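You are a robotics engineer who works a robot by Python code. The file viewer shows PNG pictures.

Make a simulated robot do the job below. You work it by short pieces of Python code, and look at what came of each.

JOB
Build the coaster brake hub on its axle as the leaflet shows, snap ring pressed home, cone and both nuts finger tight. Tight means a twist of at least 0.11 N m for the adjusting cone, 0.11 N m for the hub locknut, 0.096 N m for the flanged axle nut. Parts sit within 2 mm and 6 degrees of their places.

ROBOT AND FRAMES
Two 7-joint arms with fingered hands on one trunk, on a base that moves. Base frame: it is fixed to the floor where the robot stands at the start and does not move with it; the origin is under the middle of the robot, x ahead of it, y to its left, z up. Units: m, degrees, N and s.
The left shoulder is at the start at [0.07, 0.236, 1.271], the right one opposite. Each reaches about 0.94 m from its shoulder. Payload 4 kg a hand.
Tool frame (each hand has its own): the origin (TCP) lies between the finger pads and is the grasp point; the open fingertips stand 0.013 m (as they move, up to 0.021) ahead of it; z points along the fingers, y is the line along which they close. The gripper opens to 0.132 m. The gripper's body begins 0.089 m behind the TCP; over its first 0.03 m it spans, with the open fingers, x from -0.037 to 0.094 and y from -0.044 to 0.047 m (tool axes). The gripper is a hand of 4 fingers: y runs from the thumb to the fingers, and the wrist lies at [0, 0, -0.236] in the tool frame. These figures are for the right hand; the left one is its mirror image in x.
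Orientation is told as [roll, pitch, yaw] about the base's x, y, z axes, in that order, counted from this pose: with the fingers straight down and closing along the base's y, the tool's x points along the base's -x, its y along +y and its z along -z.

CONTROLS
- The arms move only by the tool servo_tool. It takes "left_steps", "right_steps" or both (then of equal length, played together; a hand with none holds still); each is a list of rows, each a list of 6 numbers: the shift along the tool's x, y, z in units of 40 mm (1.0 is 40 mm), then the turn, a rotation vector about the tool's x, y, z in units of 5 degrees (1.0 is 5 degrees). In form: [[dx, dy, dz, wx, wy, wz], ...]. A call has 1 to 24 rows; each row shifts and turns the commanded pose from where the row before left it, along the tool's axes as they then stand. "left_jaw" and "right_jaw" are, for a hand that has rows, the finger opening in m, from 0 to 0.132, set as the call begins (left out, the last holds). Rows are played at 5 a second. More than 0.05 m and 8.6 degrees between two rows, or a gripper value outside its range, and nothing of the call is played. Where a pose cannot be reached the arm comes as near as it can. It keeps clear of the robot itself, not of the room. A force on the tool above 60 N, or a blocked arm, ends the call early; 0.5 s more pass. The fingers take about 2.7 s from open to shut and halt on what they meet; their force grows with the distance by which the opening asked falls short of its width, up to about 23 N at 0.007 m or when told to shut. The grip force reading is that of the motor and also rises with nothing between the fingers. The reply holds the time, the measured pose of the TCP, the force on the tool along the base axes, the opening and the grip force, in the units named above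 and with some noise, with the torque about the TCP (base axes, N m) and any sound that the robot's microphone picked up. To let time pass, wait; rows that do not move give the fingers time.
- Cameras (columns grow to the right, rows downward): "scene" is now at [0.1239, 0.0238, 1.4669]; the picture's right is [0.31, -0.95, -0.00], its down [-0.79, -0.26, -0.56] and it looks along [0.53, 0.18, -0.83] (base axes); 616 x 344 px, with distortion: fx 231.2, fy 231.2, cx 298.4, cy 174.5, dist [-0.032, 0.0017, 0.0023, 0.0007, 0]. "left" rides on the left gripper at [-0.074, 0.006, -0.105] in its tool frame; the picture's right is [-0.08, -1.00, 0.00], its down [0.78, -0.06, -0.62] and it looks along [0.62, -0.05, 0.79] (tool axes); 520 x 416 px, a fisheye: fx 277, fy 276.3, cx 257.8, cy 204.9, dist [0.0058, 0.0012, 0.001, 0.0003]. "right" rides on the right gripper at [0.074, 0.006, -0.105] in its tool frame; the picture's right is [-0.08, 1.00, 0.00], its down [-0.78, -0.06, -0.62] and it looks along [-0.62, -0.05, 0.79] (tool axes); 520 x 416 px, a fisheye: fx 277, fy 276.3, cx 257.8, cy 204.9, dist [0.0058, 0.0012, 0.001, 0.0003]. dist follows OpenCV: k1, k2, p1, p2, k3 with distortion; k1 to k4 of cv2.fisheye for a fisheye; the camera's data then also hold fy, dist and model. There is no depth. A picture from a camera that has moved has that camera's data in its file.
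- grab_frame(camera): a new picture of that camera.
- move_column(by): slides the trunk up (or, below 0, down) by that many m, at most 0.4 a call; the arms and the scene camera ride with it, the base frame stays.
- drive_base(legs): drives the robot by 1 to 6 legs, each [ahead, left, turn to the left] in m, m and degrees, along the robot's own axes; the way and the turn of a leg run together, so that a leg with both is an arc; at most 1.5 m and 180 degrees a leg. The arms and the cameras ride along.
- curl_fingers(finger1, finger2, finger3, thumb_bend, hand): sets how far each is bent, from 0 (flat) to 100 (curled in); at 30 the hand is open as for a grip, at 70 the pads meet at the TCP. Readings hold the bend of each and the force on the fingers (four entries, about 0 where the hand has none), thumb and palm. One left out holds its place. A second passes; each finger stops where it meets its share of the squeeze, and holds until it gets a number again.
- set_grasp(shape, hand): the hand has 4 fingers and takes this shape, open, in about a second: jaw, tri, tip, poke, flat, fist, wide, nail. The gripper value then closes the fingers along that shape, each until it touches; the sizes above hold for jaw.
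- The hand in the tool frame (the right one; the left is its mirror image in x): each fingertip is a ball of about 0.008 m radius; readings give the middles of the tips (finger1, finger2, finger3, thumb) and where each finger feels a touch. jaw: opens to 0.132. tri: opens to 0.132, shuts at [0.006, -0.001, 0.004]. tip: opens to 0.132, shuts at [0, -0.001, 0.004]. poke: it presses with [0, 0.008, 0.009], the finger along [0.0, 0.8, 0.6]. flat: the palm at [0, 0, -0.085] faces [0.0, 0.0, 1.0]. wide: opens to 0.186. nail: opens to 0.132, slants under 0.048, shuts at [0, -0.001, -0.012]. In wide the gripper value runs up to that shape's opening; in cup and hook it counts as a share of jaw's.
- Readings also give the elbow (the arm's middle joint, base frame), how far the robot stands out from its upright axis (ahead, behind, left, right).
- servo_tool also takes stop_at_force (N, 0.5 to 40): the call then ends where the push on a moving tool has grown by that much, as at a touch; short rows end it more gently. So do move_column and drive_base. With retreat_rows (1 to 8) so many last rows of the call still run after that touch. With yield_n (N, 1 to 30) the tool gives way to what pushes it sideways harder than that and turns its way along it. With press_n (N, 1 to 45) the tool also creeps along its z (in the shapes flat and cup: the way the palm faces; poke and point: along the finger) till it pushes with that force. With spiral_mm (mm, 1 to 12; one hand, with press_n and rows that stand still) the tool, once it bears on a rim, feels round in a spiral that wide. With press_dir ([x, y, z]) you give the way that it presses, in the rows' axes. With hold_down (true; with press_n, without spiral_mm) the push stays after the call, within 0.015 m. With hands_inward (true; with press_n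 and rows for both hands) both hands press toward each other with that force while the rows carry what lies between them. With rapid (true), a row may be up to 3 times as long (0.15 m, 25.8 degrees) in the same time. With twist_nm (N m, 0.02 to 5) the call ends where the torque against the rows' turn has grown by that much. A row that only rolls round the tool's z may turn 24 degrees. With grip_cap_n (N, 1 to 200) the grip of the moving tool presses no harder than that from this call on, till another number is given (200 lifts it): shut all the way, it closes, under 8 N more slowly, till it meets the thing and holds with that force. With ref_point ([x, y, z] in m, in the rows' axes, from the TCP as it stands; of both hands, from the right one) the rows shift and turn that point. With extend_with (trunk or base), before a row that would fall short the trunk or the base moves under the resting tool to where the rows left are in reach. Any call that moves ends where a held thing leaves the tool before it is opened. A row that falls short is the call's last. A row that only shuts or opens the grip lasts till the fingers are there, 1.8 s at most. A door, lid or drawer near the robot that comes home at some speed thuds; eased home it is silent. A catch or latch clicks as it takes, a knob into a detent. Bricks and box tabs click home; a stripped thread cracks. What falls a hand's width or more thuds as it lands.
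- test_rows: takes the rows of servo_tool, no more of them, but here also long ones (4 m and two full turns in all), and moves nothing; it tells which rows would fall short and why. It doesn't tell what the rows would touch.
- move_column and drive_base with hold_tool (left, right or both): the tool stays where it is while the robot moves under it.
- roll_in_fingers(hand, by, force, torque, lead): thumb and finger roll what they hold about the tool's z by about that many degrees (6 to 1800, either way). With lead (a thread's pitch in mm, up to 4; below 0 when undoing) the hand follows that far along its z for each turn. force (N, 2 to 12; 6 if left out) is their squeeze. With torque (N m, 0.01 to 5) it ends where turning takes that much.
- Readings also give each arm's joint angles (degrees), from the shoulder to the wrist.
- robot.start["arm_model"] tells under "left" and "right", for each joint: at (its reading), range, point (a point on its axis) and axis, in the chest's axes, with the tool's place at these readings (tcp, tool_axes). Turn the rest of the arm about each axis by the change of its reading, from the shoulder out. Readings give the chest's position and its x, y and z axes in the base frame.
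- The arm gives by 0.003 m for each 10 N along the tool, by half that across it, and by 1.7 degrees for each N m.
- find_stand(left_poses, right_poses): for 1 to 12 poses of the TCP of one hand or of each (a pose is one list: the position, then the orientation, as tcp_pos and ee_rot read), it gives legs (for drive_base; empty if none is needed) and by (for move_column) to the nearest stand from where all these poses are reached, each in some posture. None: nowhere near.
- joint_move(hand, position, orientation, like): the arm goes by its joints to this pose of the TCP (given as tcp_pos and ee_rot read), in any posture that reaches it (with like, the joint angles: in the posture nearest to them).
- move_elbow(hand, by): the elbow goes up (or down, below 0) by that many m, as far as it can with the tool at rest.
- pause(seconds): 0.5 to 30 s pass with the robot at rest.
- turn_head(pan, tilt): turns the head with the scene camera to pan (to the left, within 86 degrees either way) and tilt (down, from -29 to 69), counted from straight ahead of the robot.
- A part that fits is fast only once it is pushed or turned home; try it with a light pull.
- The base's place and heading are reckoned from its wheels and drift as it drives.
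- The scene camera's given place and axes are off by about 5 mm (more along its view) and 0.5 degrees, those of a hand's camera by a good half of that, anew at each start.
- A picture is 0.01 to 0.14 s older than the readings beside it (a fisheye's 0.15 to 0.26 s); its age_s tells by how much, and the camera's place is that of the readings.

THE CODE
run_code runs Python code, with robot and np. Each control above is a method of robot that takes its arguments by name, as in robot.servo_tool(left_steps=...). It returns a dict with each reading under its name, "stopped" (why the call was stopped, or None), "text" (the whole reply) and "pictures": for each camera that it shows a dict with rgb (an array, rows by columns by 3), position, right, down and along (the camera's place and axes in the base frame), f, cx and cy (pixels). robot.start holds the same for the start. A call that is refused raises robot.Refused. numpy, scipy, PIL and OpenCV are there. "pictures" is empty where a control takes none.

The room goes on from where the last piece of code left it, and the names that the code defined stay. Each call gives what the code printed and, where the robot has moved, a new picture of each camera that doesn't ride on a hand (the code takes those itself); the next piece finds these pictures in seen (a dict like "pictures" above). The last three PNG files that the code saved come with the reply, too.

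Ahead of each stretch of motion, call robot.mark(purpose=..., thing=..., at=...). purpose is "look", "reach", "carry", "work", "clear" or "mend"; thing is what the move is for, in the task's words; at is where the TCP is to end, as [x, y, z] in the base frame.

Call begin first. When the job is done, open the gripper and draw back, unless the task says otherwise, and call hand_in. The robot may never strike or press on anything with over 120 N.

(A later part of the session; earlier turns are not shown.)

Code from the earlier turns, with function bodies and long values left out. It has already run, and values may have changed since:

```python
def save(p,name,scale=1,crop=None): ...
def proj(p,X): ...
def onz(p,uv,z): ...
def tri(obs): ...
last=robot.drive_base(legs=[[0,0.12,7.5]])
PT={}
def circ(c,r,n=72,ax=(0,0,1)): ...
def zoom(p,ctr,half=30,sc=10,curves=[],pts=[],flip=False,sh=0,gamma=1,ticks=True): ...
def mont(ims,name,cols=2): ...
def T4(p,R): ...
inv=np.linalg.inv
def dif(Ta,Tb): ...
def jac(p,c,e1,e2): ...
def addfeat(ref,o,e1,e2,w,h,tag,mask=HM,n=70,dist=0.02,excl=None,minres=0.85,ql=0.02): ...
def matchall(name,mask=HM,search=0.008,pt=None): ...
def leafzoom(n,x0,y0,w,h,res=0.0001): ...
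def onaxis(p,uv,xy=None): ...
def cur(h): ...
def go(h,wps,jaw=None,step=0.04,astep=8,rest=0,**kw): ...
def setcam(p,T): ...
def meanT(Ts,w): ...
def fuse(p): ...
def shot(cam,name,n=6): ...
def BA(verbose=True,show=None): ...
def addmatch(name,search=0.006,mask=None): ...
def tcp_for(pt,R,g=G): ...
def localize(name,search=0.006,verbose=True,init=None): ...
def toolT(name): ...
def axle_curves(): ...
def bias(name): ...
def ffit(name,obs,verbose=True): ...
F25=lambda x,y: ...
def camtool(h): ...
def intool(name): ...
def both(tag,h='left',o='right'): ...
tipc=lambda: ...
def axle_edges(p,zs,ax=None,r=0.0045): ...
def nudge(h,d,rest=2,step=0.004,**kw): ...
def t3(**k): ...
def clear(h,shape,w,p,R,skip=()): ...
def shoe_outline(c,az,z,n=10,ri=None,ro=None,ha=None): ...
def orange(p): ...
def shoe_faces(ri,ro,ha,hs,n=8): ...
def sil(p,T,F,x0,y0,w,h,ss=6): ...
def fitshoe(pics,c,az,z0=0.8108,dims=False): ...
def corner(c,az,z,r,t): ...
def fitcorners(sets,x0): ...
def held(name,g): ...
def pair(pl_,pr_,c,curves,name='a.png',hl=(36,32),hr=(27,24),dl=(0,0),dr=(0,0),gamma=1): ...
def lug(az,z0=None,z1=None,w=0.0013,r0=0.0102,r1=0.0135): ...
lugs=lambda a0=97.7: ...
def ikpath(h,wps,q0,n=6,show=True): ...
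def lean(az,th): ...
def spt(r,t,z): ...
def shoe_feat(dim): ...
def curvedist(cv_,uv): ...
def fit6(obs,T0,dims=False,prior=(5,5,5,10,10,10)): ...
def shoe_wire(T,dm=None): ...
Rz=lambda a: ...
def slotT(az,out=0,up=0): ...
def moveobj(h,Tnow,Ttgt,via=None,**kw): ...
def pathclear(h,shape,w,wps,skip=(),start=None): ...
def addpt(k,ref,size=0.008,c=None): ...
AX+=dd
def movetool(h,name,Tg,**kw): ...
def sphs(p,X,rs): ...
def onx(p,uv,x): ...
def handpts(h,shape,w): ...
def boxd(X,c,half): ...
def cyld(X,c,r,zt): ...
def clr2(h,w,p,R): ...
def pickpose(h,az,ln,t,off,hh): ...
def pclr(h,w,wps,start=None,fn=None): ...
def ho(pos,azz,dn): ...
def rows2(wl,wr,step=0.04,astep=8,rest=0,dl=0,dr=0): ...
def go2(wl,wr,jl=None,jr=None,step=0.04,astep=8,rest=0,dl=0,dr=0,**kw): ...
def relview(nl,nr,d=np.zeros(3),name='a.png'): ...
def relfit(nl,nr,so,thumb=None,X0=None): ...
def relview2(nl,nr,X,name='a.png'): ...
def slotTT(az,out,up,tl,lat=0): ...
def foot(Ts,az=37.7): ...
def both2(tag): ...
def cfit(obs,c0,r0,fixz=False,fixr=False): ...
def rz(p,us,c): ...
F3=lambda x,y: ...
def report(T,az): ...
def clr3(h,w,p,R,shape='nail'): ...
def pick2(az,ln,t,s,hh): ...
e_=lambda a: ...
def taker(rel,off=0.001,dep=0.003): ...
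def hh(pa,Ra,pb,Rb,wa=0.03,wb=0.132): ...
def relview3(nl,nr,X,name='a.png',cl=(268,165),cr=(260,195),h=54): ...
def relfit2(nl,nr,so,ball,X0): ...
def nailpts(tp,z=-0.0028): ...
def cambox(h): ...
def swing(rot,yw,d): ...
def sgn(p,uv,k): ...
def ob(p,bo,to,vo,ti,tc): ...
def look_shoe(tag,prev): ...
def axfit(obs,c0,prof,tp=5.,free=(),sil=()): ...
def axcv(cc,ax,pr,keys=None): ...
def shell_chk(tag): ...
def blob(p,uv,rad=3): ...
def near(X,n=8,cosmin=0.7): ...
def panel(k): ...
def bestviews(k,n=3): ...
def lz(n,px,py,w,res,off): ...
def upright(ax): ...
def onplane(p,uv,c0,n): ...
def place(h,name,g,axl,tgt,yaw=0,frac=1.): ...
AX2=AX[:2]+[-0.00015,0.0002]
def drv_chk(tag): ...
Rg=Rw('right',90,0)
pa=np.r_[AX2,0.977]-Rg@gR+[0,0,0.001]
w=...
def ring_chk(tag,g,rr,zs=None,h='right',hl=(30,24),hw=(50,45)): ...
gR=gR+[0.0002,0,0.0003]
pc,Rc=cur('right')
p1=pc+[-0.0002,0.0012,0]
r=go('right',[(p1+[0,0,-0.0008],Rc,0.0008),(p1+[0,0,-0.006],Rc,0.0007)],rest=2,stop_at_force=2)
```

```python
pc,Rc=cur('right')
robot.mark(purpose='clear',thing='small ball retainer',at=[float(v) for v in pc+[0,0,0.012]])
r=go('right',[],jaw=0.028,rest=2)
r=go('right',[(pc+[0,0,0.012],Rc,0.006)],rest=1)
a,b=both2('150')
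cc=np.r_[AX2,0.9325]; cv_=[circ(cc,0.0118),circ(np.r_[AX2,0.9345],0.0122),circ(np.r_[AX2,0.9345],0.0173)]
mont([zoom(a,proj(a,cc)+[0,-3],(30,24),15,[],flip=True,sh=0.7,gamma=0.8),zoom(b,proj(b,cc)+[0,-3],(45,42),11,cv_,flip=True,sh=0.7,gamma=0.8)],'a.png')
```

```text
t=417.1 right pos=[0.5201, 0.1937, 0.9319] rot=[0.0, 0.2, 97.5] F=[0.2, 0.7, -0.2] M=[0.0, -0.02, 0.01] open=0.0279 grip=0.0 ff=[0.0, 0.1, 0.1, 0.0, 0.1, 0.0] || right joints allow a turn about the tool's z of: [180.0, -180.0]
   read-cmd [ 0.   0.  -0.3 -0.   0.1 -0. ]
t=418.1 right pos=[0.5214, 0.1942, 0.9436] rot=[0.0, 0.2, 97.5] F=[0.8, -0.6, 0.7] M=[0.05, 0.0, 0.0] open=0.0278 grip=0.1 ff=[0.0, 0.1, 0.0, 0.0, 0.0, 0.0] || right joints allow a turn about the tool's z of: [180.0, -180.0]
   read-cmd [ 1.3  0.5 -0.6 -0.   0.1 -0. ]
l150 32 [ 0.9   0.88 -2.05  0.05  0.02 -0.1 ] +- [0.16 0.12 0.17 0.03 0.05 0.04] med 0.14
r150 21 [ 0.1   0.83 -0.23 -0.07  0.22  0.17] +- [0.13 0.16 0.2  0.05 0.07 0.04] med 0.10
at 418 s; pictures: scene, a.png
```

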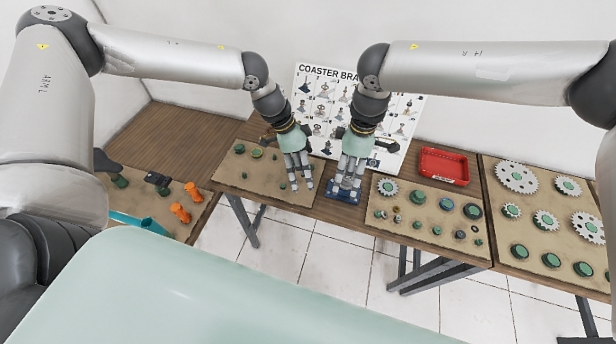

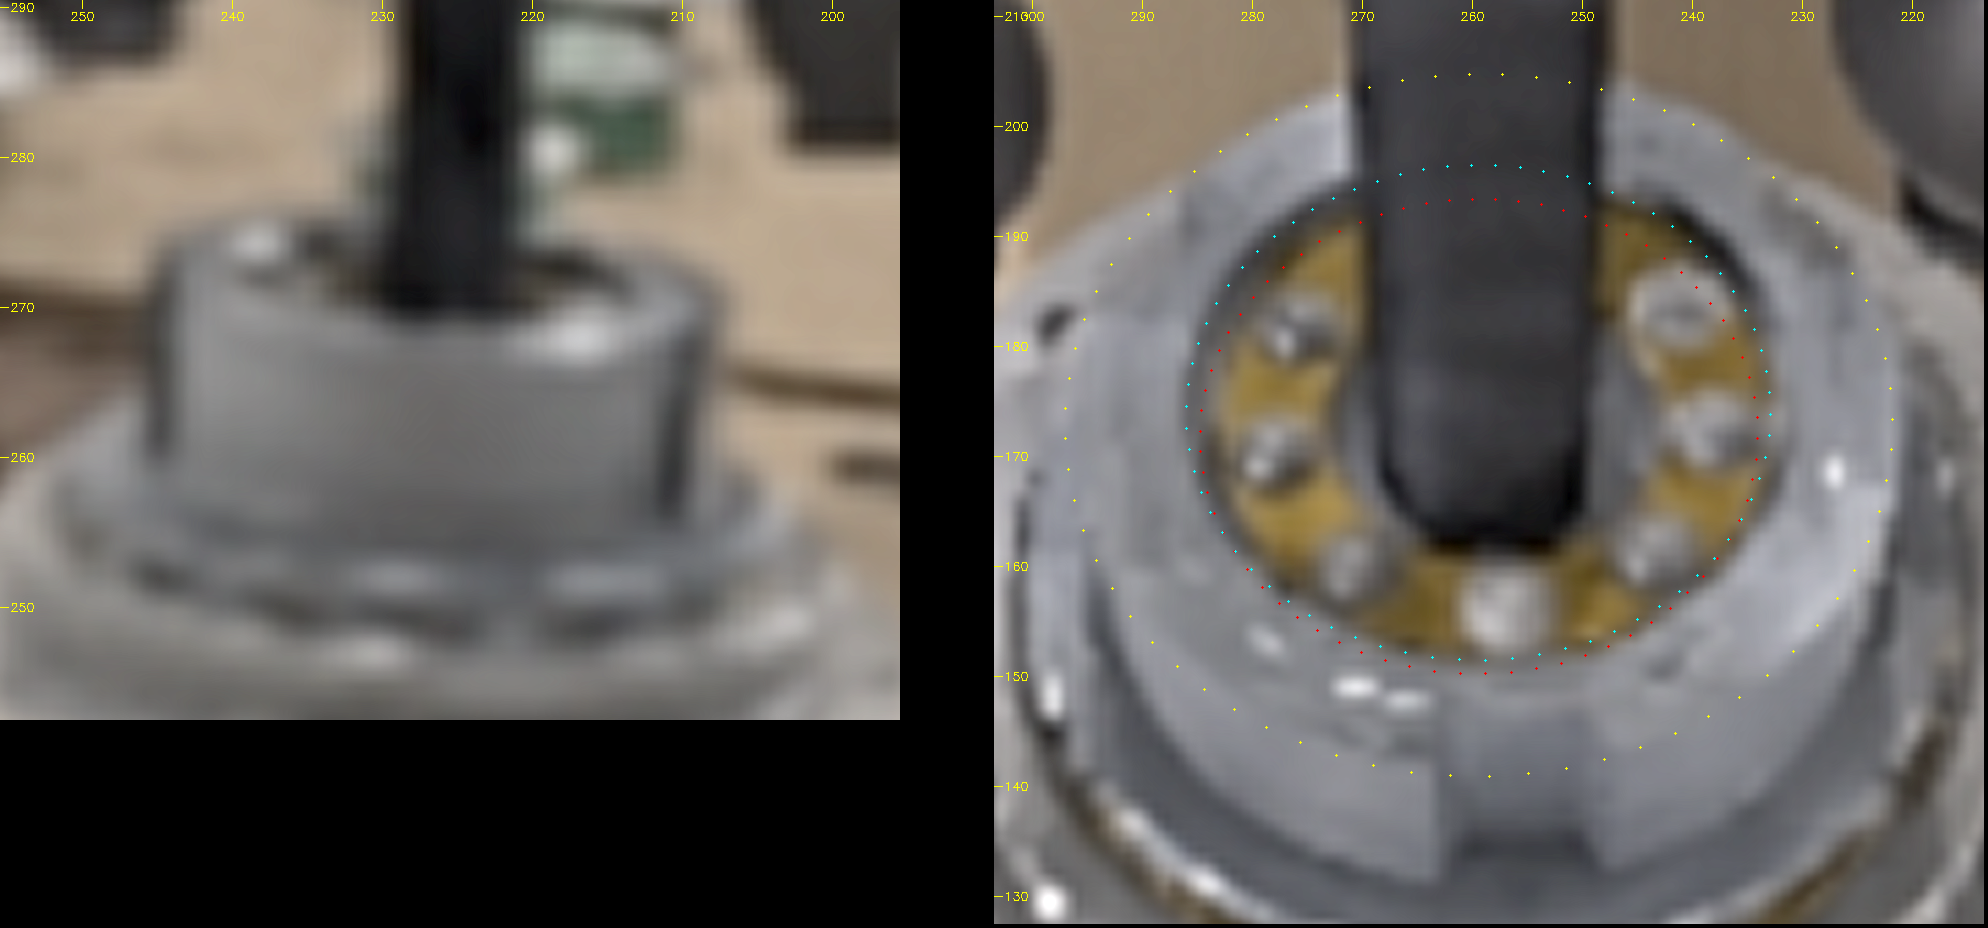

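```python
CN=np.array([0.519,-0.164,0.831]); BG=np.array([0,-0.0018,-0.0115])
pc,Rc=cur('right'); pg=CN-[0,0,0.004]-Rg@BG
w=[(pc+e_(277.7)*0.03+[0,0,0.004],Rg,0.02),(np.array([0.522,0.02,0.925]),Rg,0.042),(pg+[0,0.03,0.065],Rg,0.042),(pg+[0,0,0.035],Rg,0.02)]
print(ikpath('right',[(pc,Rc)]+[x[:2] for x in w]+[(pg,Rg)],last['right_joint angles'])[1])
robot.mark(purpose='reach',thing='adjusting cone',at=[float(v) for v in pg])
r=go('right',w,jaw=0.036,rest=2)
a,b=both2('151'); print(bias('r151')*1000)
save(b['rgb'][::-1,::-1],'b.png',3)
mont([zoom(a,proj(a,CN),(16,16),20,[circ(CN,0.012)],flip=True,sh=0.7),zoom(b,proj(b,CN),(40,40),12,[circ(CN,0.012)],flip=True,sh=0.7,gamma=0.7)],'a.png')
```

```text
[0.524 0.164 0.948] [ 112.    8. -123.   92.  -60.   20.   -6.] 0.0 24 [ 0.42 -0.08  1.38]
   [0.522 0.02  0.925] [ 110.   30. -125.  106.  -62.   11.  -17.] 0.0 22 [ 0.41 -0.21  1.36]
   [ 0.517 -0.134  0.881] [ 105.   53. -125.  107.  -65.    2.  -39.] 0.0 19 [ 0.35 -0.33  1.31]
   [ 0.517 -0.164  0.85 ] [ 100.   57. -123.  104.  -64.   -1.  -45.] 0.0 19 [ 0.34 -0.35  1.29]
   [ 0.517 -0.164  0.816] [  93.   56. -121.  101.  -62.   -3.  -47.] 0.0 19 [ 0.35 -0.34  1.26]
0.004093401641995056
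t=421.9 right pos=[0.5187, -0.1644, 0.8487] rot=[0.0, -0.1, 97.7] F=[-0.4, -0.4, 0.3] M=[-0.04, -0.01, 0.02] open=0.0327 grip=0.1 ff=[0.0, 0.0, 0.0, 0.0, 0.0, 0.0] || right joints allow a turn about the tool's z of: [220.0, -130.0]
   read-cmd [ 1.5 -0.2 -1.8  0.1  0.   0. ]
l151 31 [ 0.55 -0.09 -1.63  0.1   0.06 -0.1 ] +- [0.15 0.12 0.16 0.03 0.04 0.04] med 0.14
r151 1 [-0.15  0.07 -0.25 -0.04  0.03  0.04] +- [0.75 0.84 0.67 0.15 0.16 0.13] med 0.02
[ 0.5442 -0.0293 -0.7571]
at 422 s; pictures: scene, b.png, a.png
```

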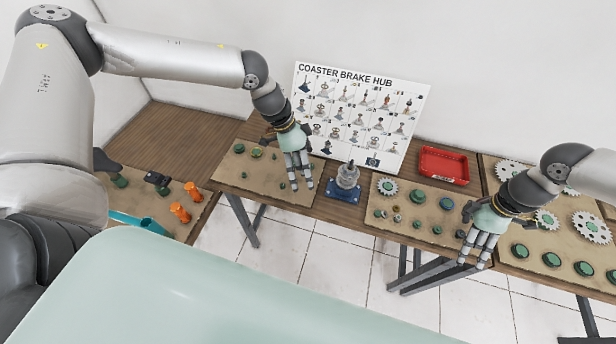

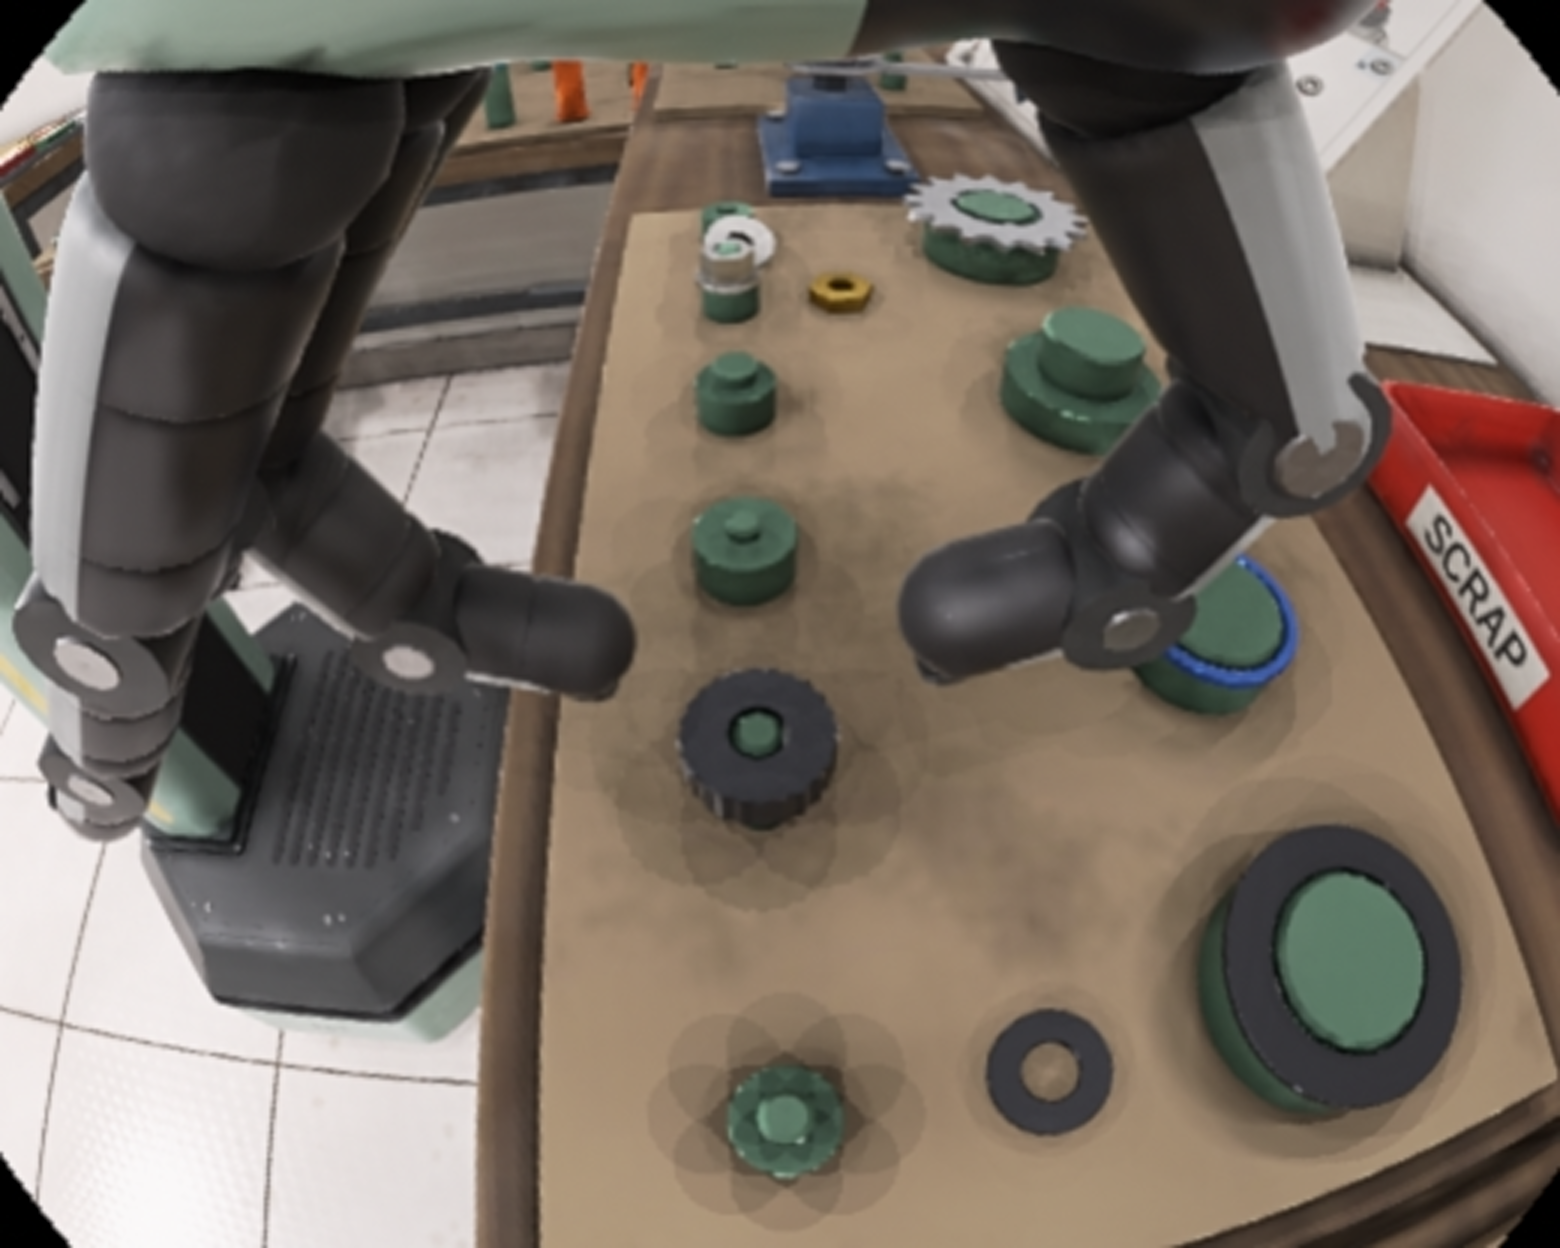

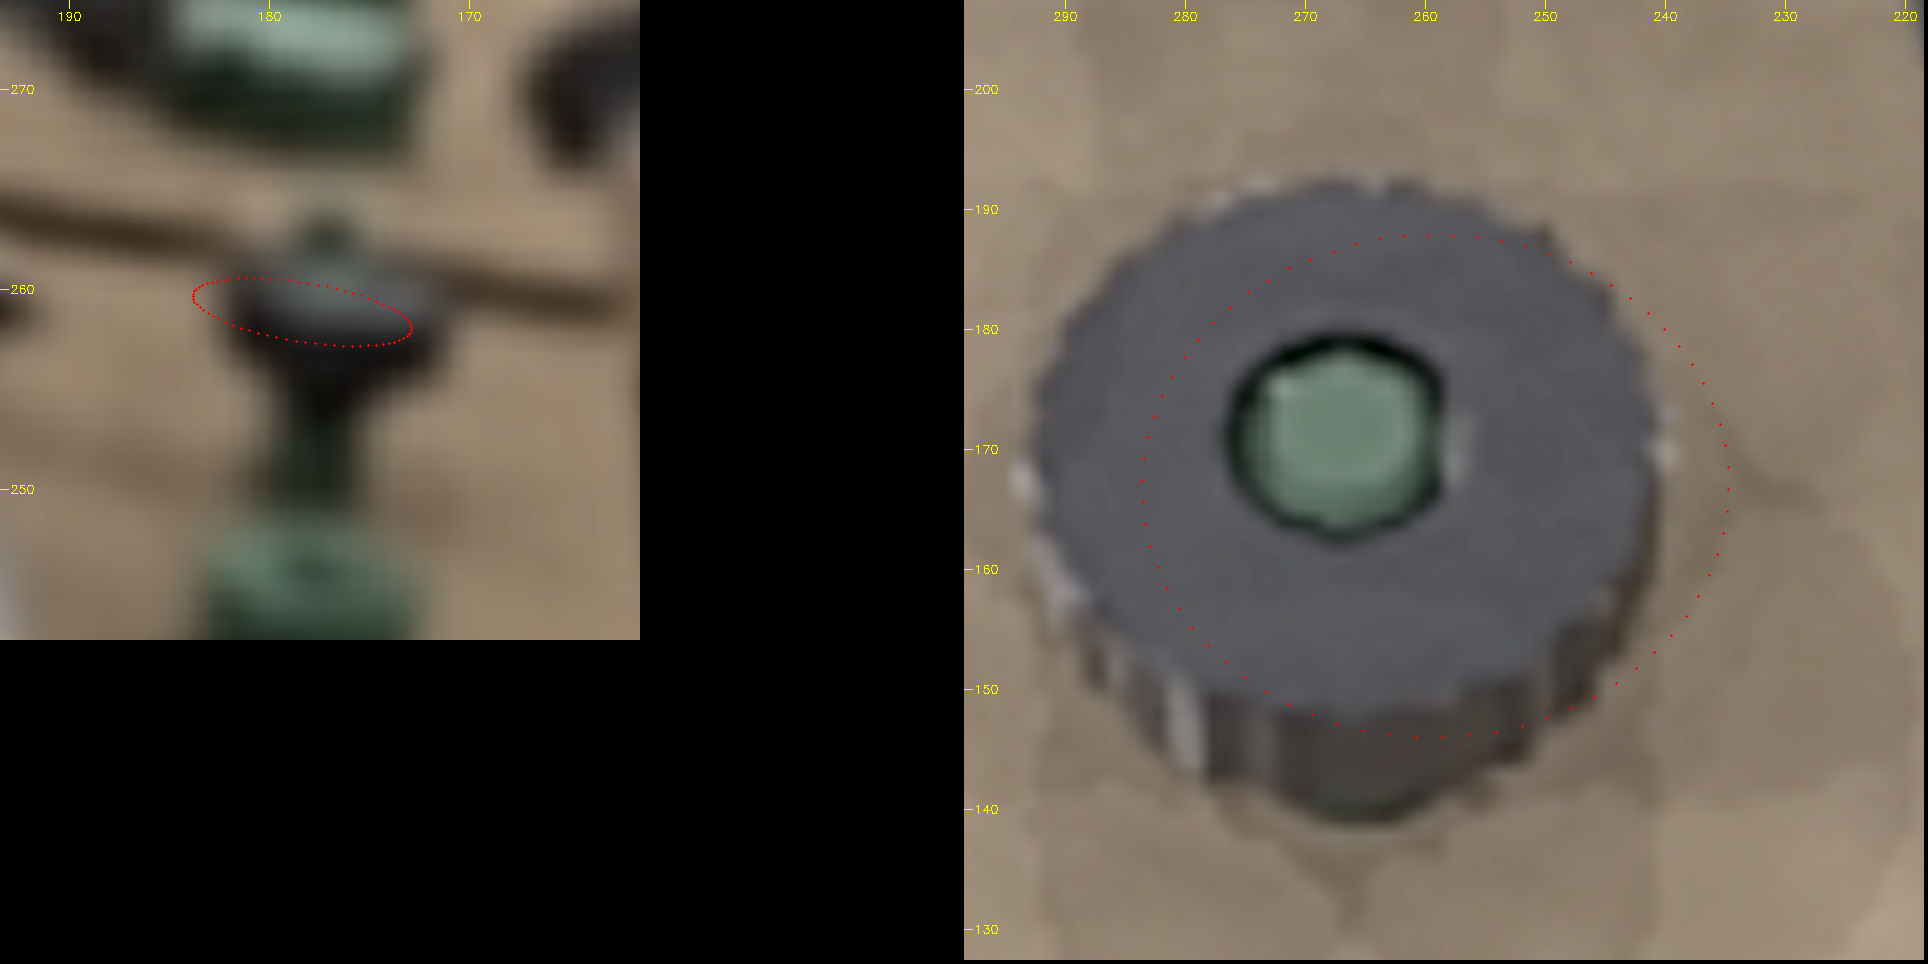

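```python
F3=lambda x,y:(519.5-(x+.5)/3+0.0,415.5-(y+.5)/3+0.0)
for k,u in (('bRN',F3(788,164)),('bRF',F3(897,166)),('mRnl',F3(632,213))): print(k,np.round(u,1),proj(b,PT[k]).round(1))
X,e=tri([(a,(177,259.8)),(b,(266.5,170.5))]); print(X,e)
cC2,rC2=cfit([(b,[(266,192.6),(283,187.3),(292.7,170),(286,156),(266,148),(250,152.5),(240.6,168),(246,184)]),(a,[(182.5,260.3),(171,259),(177,262),(177,257.8)])],X,0.0125)
print(cC2,rC2)
WB=onz(b,F3(1050,1072),0.8105); CP=onz(b,F3(1345,965),0.824); SN=onz(b,F3(1222,620),0.824); print(WB,CP,SN)
ims=[zoom(a,proj(a,X_),(18,14),17,[circ(X_,r_)],flip=True,sh=0.7) for X_,r_ in ((WB,0.011),(CP,0.025),(SN,0.019))]+[zoom(b,proj(b,X_),(60,56),5,[circ(X_,r_)],flip=True,sh=0.7) for X_,r_ in ((WB,0.011),(CP,0.025),(SN,0.019))]
mont(ims,'a.png',3)
```

```text
bRN [256.7 360.7] [255.8 360. ]
bRF [220.3 360. ] [220.1 360.2]
mRnl [308.7 344.3] [309.1 343.1]
[ 0.5159 -0.1642  0.8335] [0.2, 0.9]
cfit [-0.4   0.31  0.18  0.15] rms 0.32 sd [0.11 0.31 0.48 0.09]
[ 0.5155 -0.1639  0.8337] 0.012648378539576902
[ 0.5662 -0.214   0.8105] [ 0.6186 -0.2026  0.824 ] [ 0.6105 -0.1266  0.824 ]
at 422 s; pictures: a.png
```

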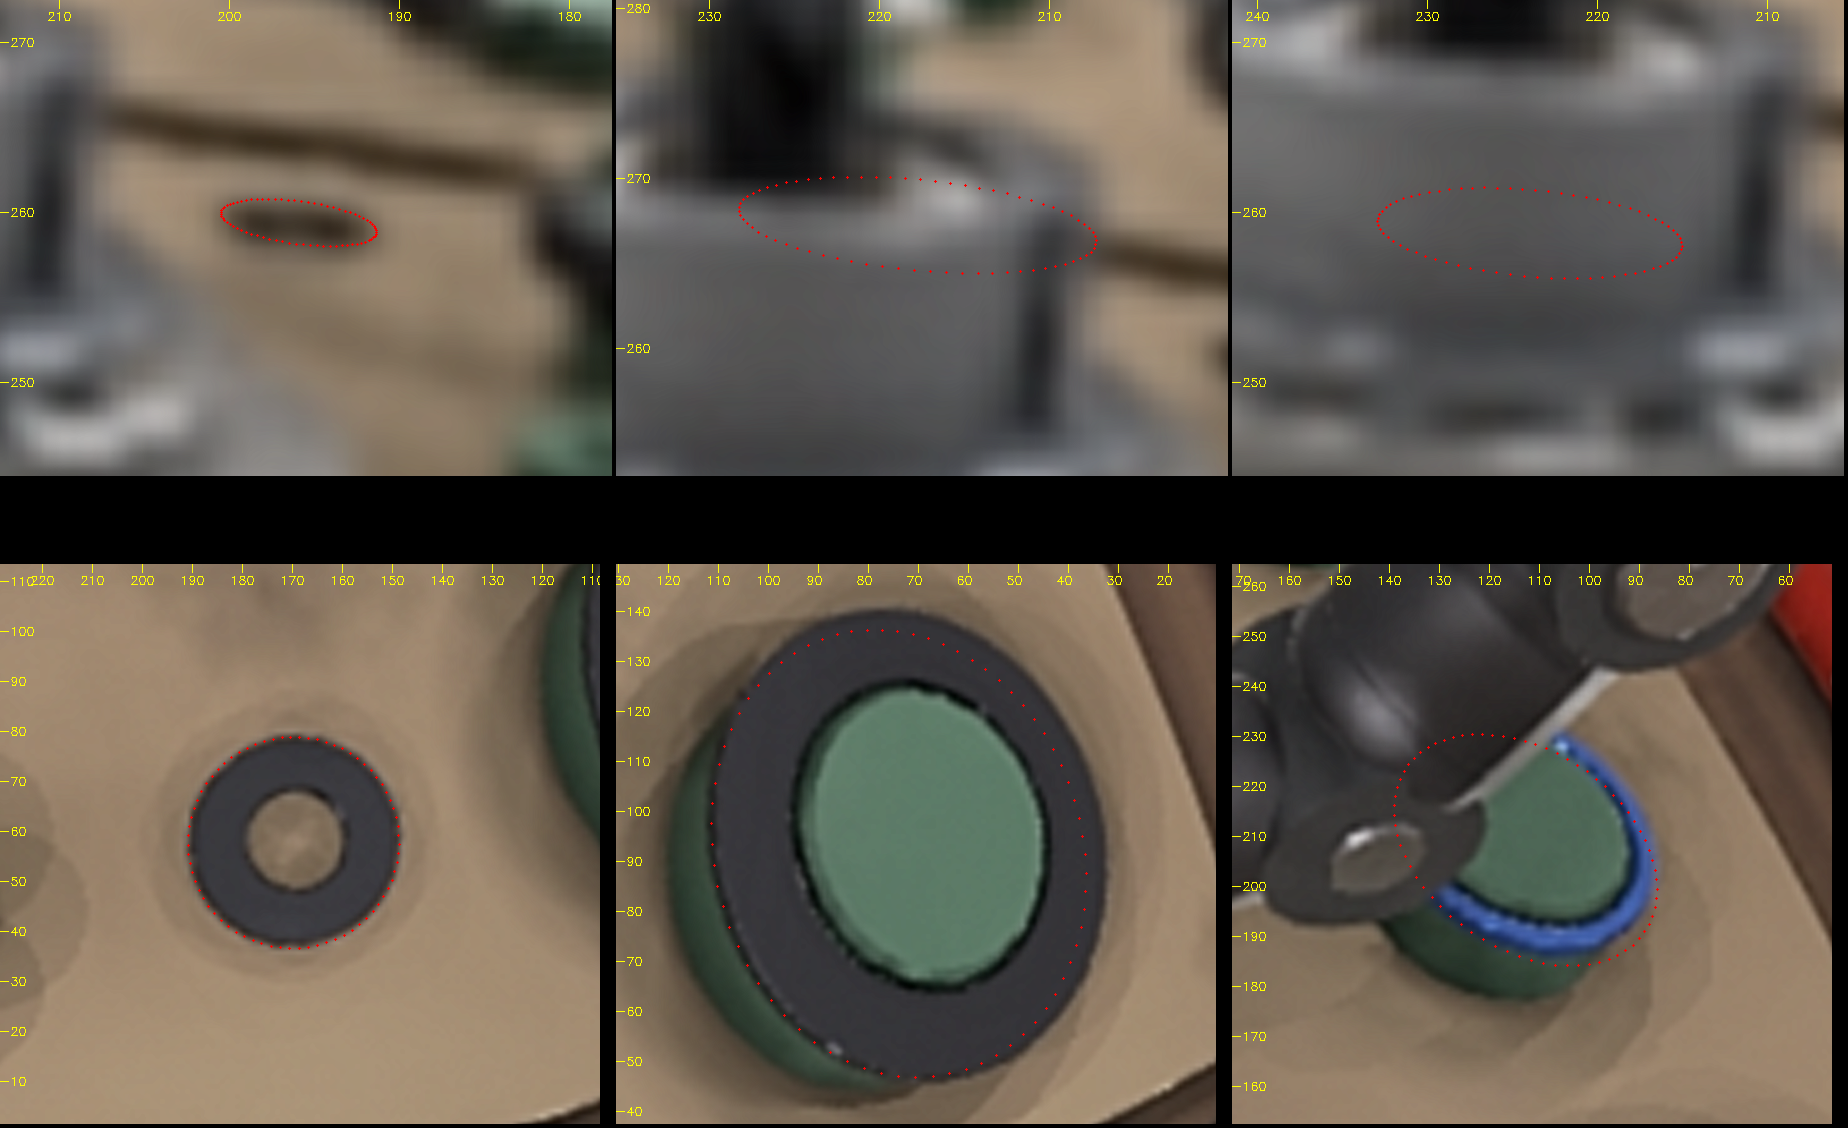

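```python
BG=np.array([0,-0.0012,-0.0118])
Tg=T4(cC2-[0,0,0.0037]-Rg@BG,Rg)
r=movetool('right','r151',Tg,via=[(0,0,0.012)],step=0.004,rest=2)
shot('right','r152'); b=localize('r152'); print(dif(toolT('r152'),Tg))
bi=intool('r152'); gc=(inv(Tg)@np.r_[cC2,1])[:3]
mont([zoom(bi,proj(bi,gc),(56,40),14,[circ(gc,rC2)],[BG],flip=True,sh=0.7,gamma=0.7)],'a.png',1)
```

```text
t=423.4 right pos=[0.5133, -0.1632, 0.8168] rot=[0.0, -0.1, 97.7] F=[0.0, 0.0, -0.1] M=[0.02, 0.02, 0.02] open=0.0327 grip=0.1 ff=[0.0, 0.0, 0.0, 0.0, 0.0, 0.1] || right joints allow a turn about the tool's z of: [220.0, -130.0]
   read-cmd [-0.5  0.8 -2.1  0.1  0.   0. ]
no features
[-0.424   0.2885 -0.0697  0.0563 -0.0215 -0.0274]
at 423 s; pictures: scene, a.png
```

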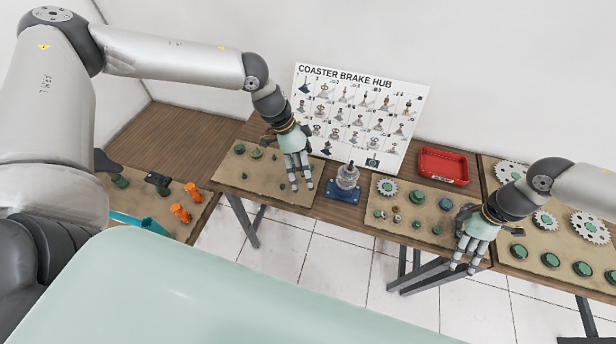

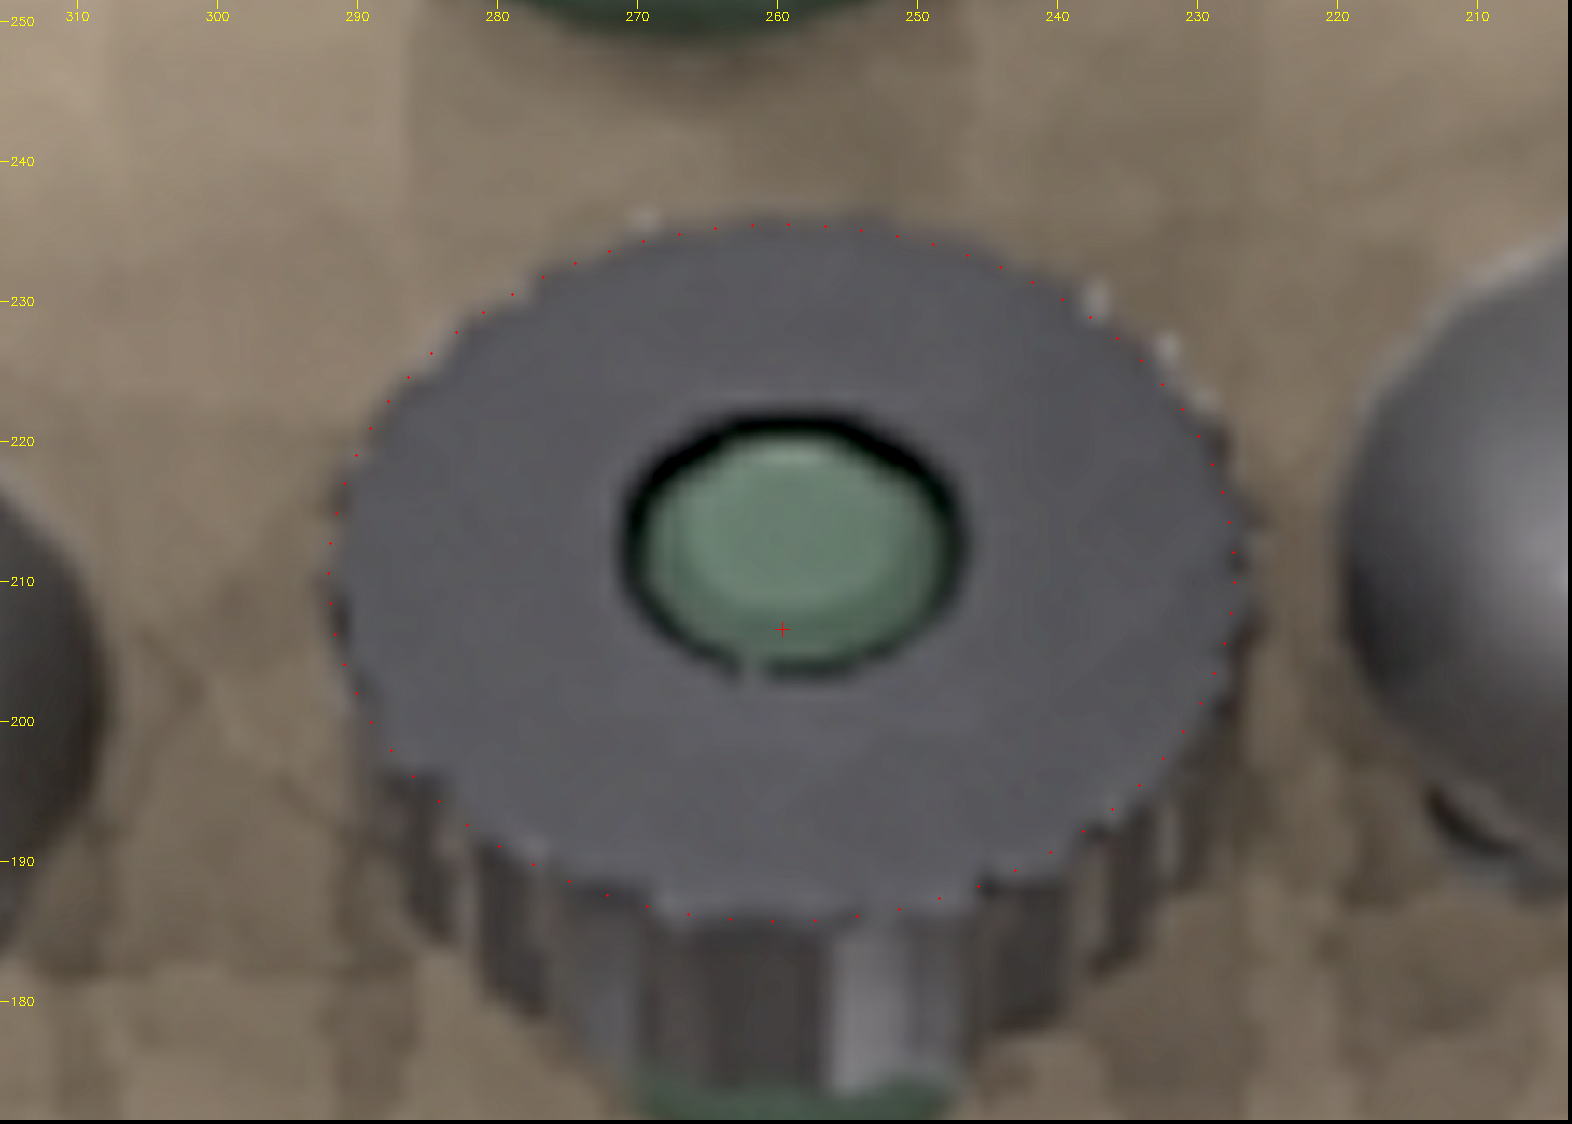

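```python
r=go('right',[],jaw=0.0,rest=4,grip_cap_n=7)
print(r['right_fingertips'],r.get('right_touch'))
tc=r.get('right_touch')
if tc and tc[1] and tc[3]:
    pc,Rc=cur('right')
    gK=np.array([0,(tc[1][1]+tc[3][1])/2,gc[2]])
    pa=np.r_[AX2,0.9695+0.012+0.007]-Rg@gK+[0.001,0,0.001]
    robot.mark(purpose='carry',thing='adjusting cone',at=[float(pa[0]),float(pa[1]),0.965])
    w=[(pc+[0,0,0.006],Rc,0.003),(pc+[0,0,0.028],Rc,0.008),(np.array([0.517,-0.07,0.91]),Rg,0.04),(np.array([0.519,0.11,0.975]),Rg,0.045),(pa+[-0.0005,-0.012,0.002],Rg,0.03),(pa,Rg,0.006)]
    r=go('right',w,rest=2); print(r['right_fingertips'],r.get('right_touch'))
    a,b,cc=ring_chk('153',gK,rC2)
```

```text
t=425.5 right pos=[0.5133, -0.163, 0.817] rot=[0.0, -0.2, 97.7] F=[0.0, -0.4, 0.0] M=[-0.02, 0.02, -0.03] open=0.02 grip=4.5 ff=[0.0, 3.5, 0.0, 0.0, 3.5, 0.0] || right joints allow a turn about the tool's z of: [220.0, -130.0]
   read-cmd [-0.5  1.  -1.9  0.2  0.1  0. ]
[[0.0239, 0.0881, -0.0023], [-0.0001, 0.0157, -0.0106], [-0.0237, 0.0939, -0.0048], [-0.0003, -0.0229, -0.0114]] [None, [0.0007, 0.0111, -0.0114], None, [0.001, -0.015, -0.012]]
t=430.5 right pos=[0.5218, 0.1924, 0.9731] rot=[0.0, -0.1, 97.7] F=[0.5, 0.0, -0.5] M=[0.0, 0.04, -0.04] open=0.0194 grip=7.1 ff=[0.1, 6.0, 0.1, 0.1, 6.0, 0.0] || right joints allow a turn about the tool's z of: [180.0, -180.0]
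   read-cmd [ 0.7 -0.5 -0.9  0.1  0.   0. ]
[[0.0229, 0.0768, 0.0037], [-0.0001, 0.0157, -0.0106], [-0.0231, 0.0784, 0.0031], [-0.001, -0.022, -0.0133]] [None, [0.0009, 0.0102, -0.0112], None, [0.0015, -0.0148, -0.0128]]
l153 32 [ 0.57  1.   -2.02  0.02  0.05 -0.07] +- [0.15 0.12 0.16 0.03 0.04 0.04] med 0.16
r153 26 [ 0.38  1.05 -0.46 -0.08  0.2   0.05] +- [0.15 0.17 0.18 0.05 0.06 0.04] med 0.08
ring [1.88 0.8 ] 0.9889
at 431 s; pictures: scene, a.png
```

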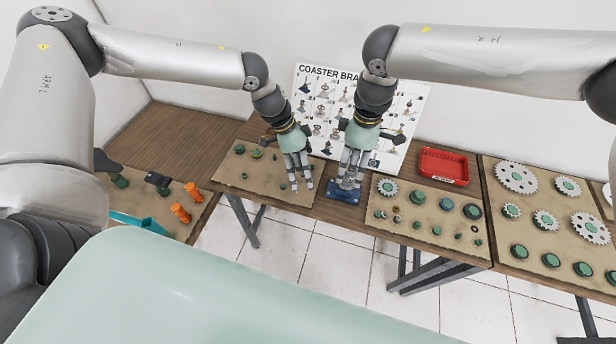

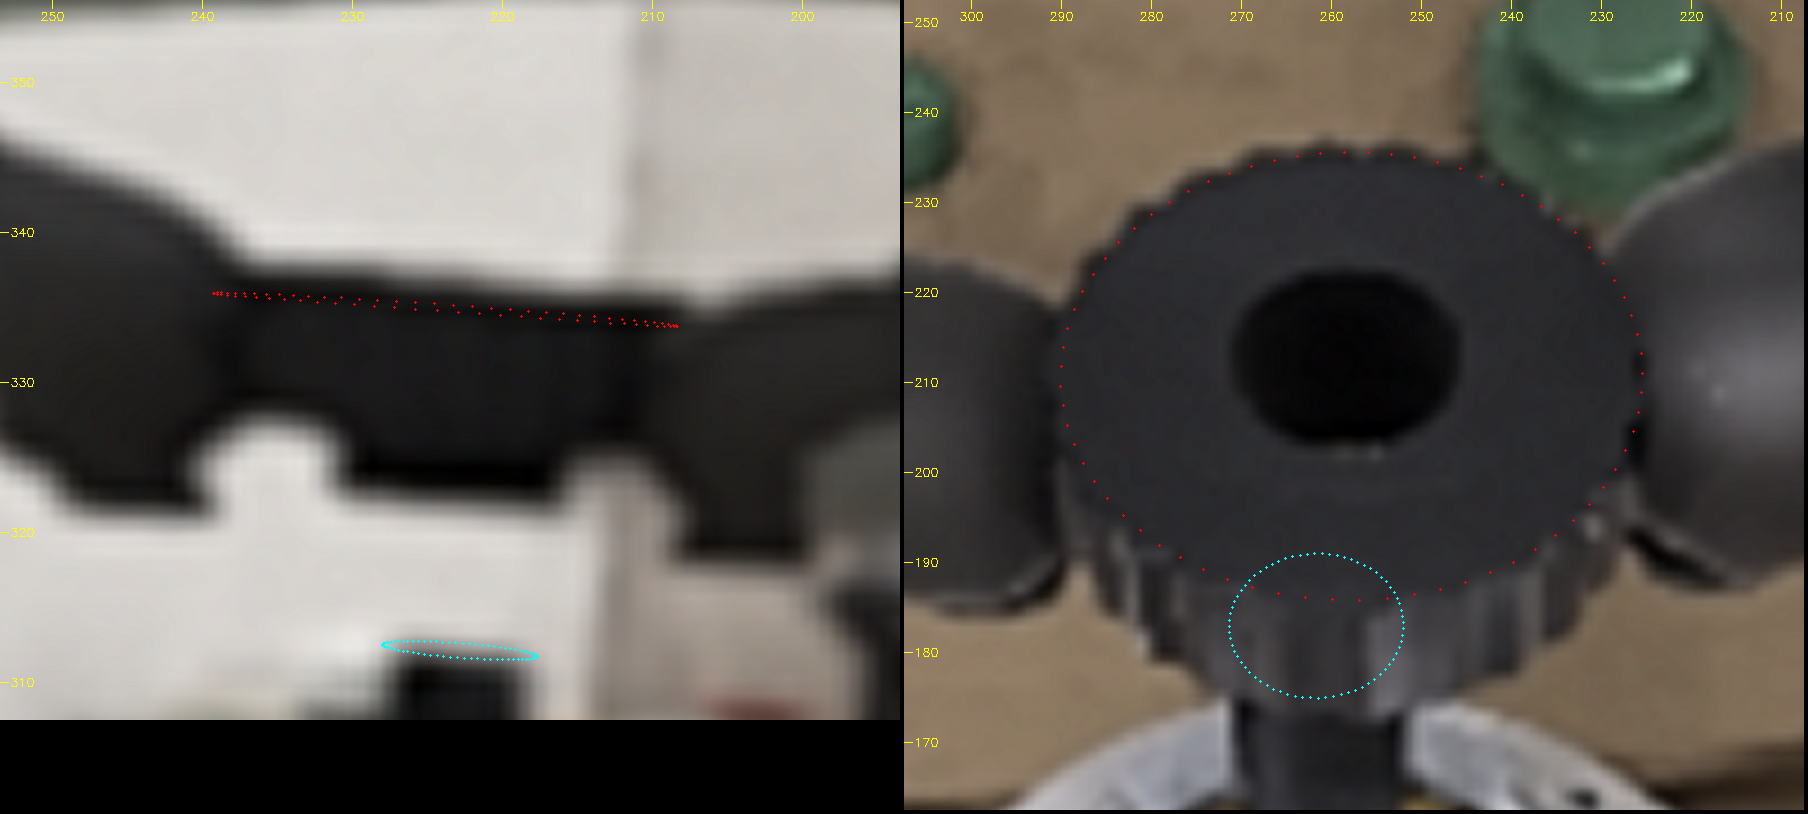

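```python
pf={'t':(0.0127,0),'h':(0.0048,0),'k':(0.0127,-0.008),'bo':(0.0065,-0.012)}
cK,aK,pK=axfit([(a,'t',[(234,337.4),(224,336.8),(212,335.6)]),(a,'k',[(235.5,327.6),(213,325.2)]),(a,'bo',[(230,322.3),(217,321.5)]),
 (b,'t',[(258,236),(280,229.5),(290,212),(283,194.5),(258,186),(234,194),(225.5,211),(236,229.5)]),(b,'h',[(271,212.5),(258,222.4),(245.5,213),(258,202.8)]),(b,'k',[(258,173),(278,179),(238,179.5)])],
 cc+[0,-0.001,0.0013],pf,tp=3.,free=[('t,k',0),('h',0),('k',1),('bo',1),('bo',0)],sil=[(a,'bo',[(231.5,325),(215.6,323.3)])])
print(cK,(cK[:2]-AX2)*1000,aK,pK); bt=cK+aK*pK['bo'][1]; print('bottom',(bt[:2]-AX2)*1000,bt[2])
Tt=toolT('r153'); print('in tool',(inv(Tt)@np.r_[cK,1])[:3],Tt[:3,:3].T@aK, 'tool z',Tt[:3,2])
cv_=axcv(cK,aK,pK)+[circ(np.r_[AX[:2],0.9695],0.0043)]
mont([zoom(a,proj(a,cc)+[0,-8],(24,20),19,cv_,flip=True,sh=0.7),zoom(b,proj(b,cc)+[0,-10],(42,40),11,cv_,flip=True,sh=0.7,gamma=0.6)],'a.png')
print(axle_edges(a,np.linspace(0.94,0.966,8)))
```

```text
axfit [-0.08 -0.05  0.13  0.03  0.27 -0.16  0.11 -0.67 -0.3   0.1 ] rms 0.2 sd [0.07 0.17 0.19 0.8  0.65 0.11 0.09 0.24 0.32 0.36]
[0.5239 0.1929 0.9903] [ 1.7972 -0.2507] [ 0.0047 -0.0006  1.    ] {'t': [0.01254, 0.0], 'h': [0.00491, 0.0], 'k': [0.01254, -0.00867], 'bo': [0.0066, -0.0123]}
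bottom [ 1.7392 -0.2433] 0.977994066662756
in tool [ 0.001  -0.0017 -0.0169] [ 0.0016 -0.001  -1.    ] tool z [-0.0035 -0.0008 -1.    ]
(array([ 0.9589,  0.2838, -0.    ]), array([0.1754, 3.9845]), array([0.1654, 0.2657]))
at 431 s; pictures: a.png
```

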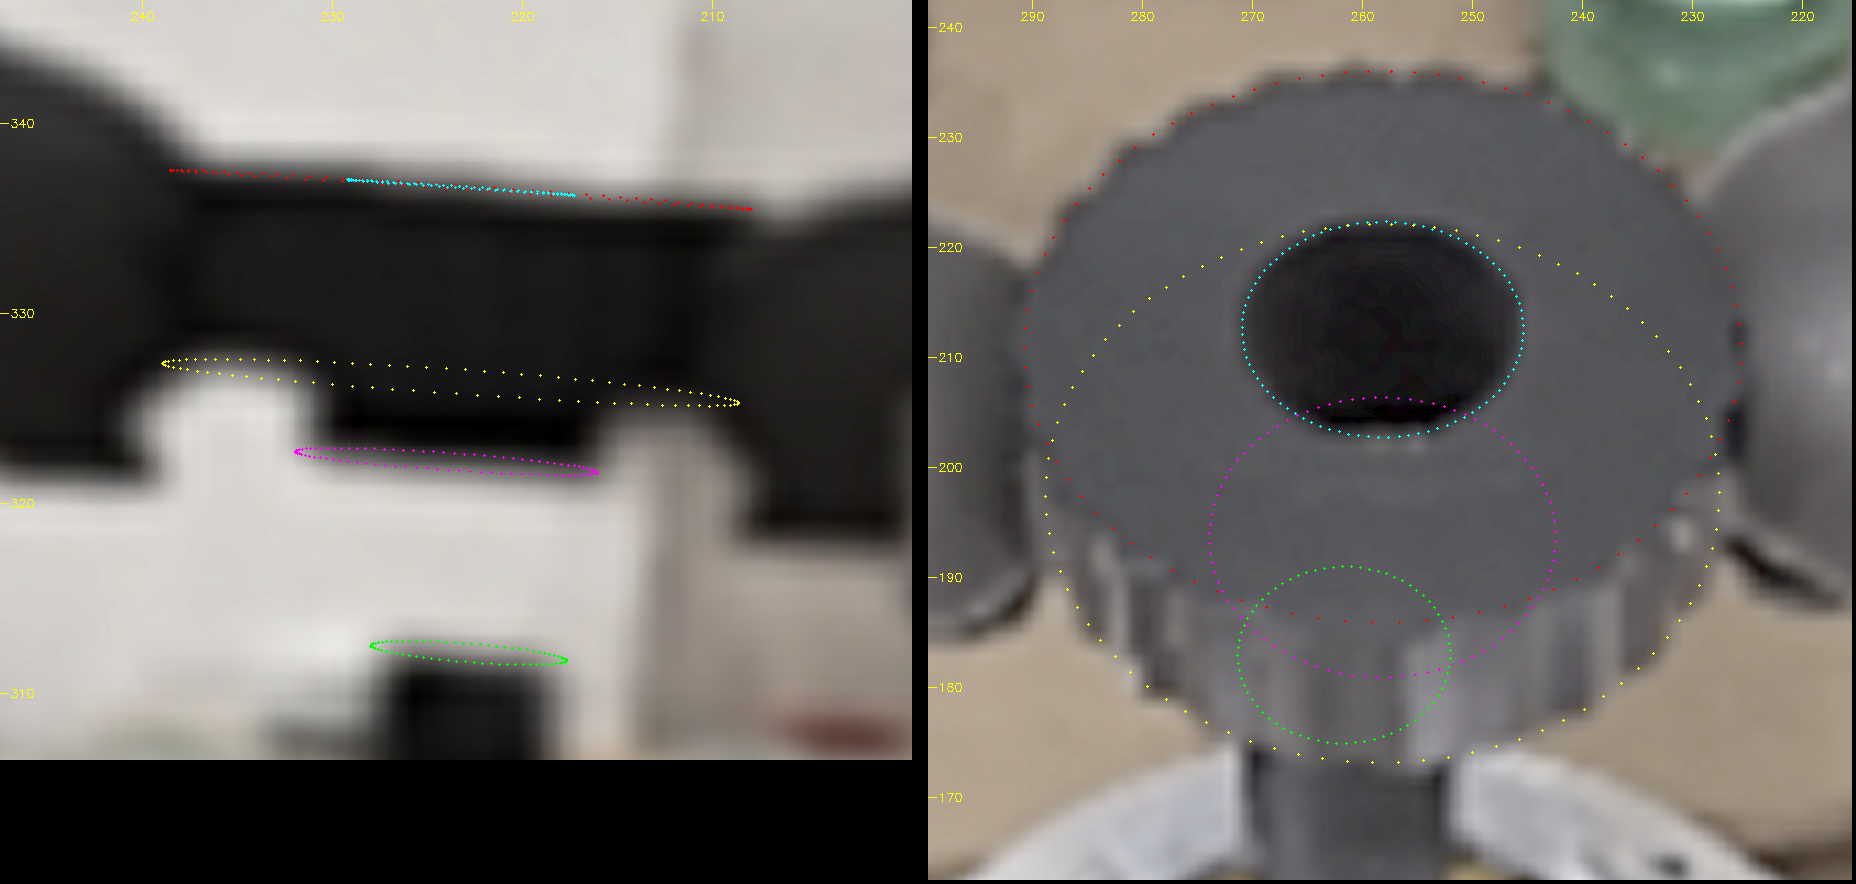

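```python
gK=(inv(Tt)@np.r_[cK,1])[:3]; aKt=Tt[:3,:3].T@aK
def part_chk(tag,g,axl,prof,bot,hl=(24,20),hw=(42,40),dl=-8,dw=-10,gam=0.6):
    a,b=both2(tag); Tt=toolT('r'+tag); cc=held('r'+tag,g); ax=Tt[:3,:3]@axl; bt=cc+ax*bot
    print('top',((cc[:2]-AX2)*1000).round(2),cc[2].round(4),'bottom',((bt[:2]-AX2)*1000).round(2),bt[2].round(4),ax.round(4))
    cv_=axcv(cc,ax,prof)+[circ(np.r_[AX[:2],0.9695],0.0043)]
    mont([zoom(a,proj(a,cc)+[0,dl],hl,int(470/hl[0]),cv_,flip=True,sh=0.7),zoom(b,proj(b,cc)+[0,dw],hw,int(470/hw[0]),cv_,flip=True,sh=0.7,gamma=gam)],'a.png')
    return a,b,cc,bt
pc,Rc=cur('right'); p1=pc+[-0.0014,0.0002,-0.0063]
r=go('right',[(p1+[0,0,0.003],Rc,0.002),(p1,Rc,0.0015)],rest=2)
a,b,cc,bt=part_chk('154',gK,aKt,pK,-0.0123)
```

```text
t=431.8 right pos=[0.5215, 0.1923, 0.9675] rot=[0.0, -0.1, 97.7] F=[-0.1, -0.1, 0.5] M=[0.0, 0.02, 0.04] open=0.0194 grip=7.2 ff=[0.0, 5.9, 0.1, 0.0, 5.9, 0.1] || right joints allow a turn about the tool's z of: [180.0, -180.0]
   read-cmd [ 1.8 -0.8 -0.2  0.1  0.   0. ]
l154 32 [ 0.64  0.94 -2.07  0.02  0.04 -0.07] +- [0.15 0.12 0.16 0.03 0.05 0.04] med 0.15
r154 25 [ 1.12 -0.98 -0.44 -0.1   0.17  0.02] +- [0.15 0.16 0.18 0.05 0.06 0.04] med 0.07
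top [ 1.5  -2.24] 0.9842 bottom [ 1.45 -2.24] 0.9719 [ 0.0039 -0.0001  1.    ]
at 432 s; pictures: scene, a.png
```

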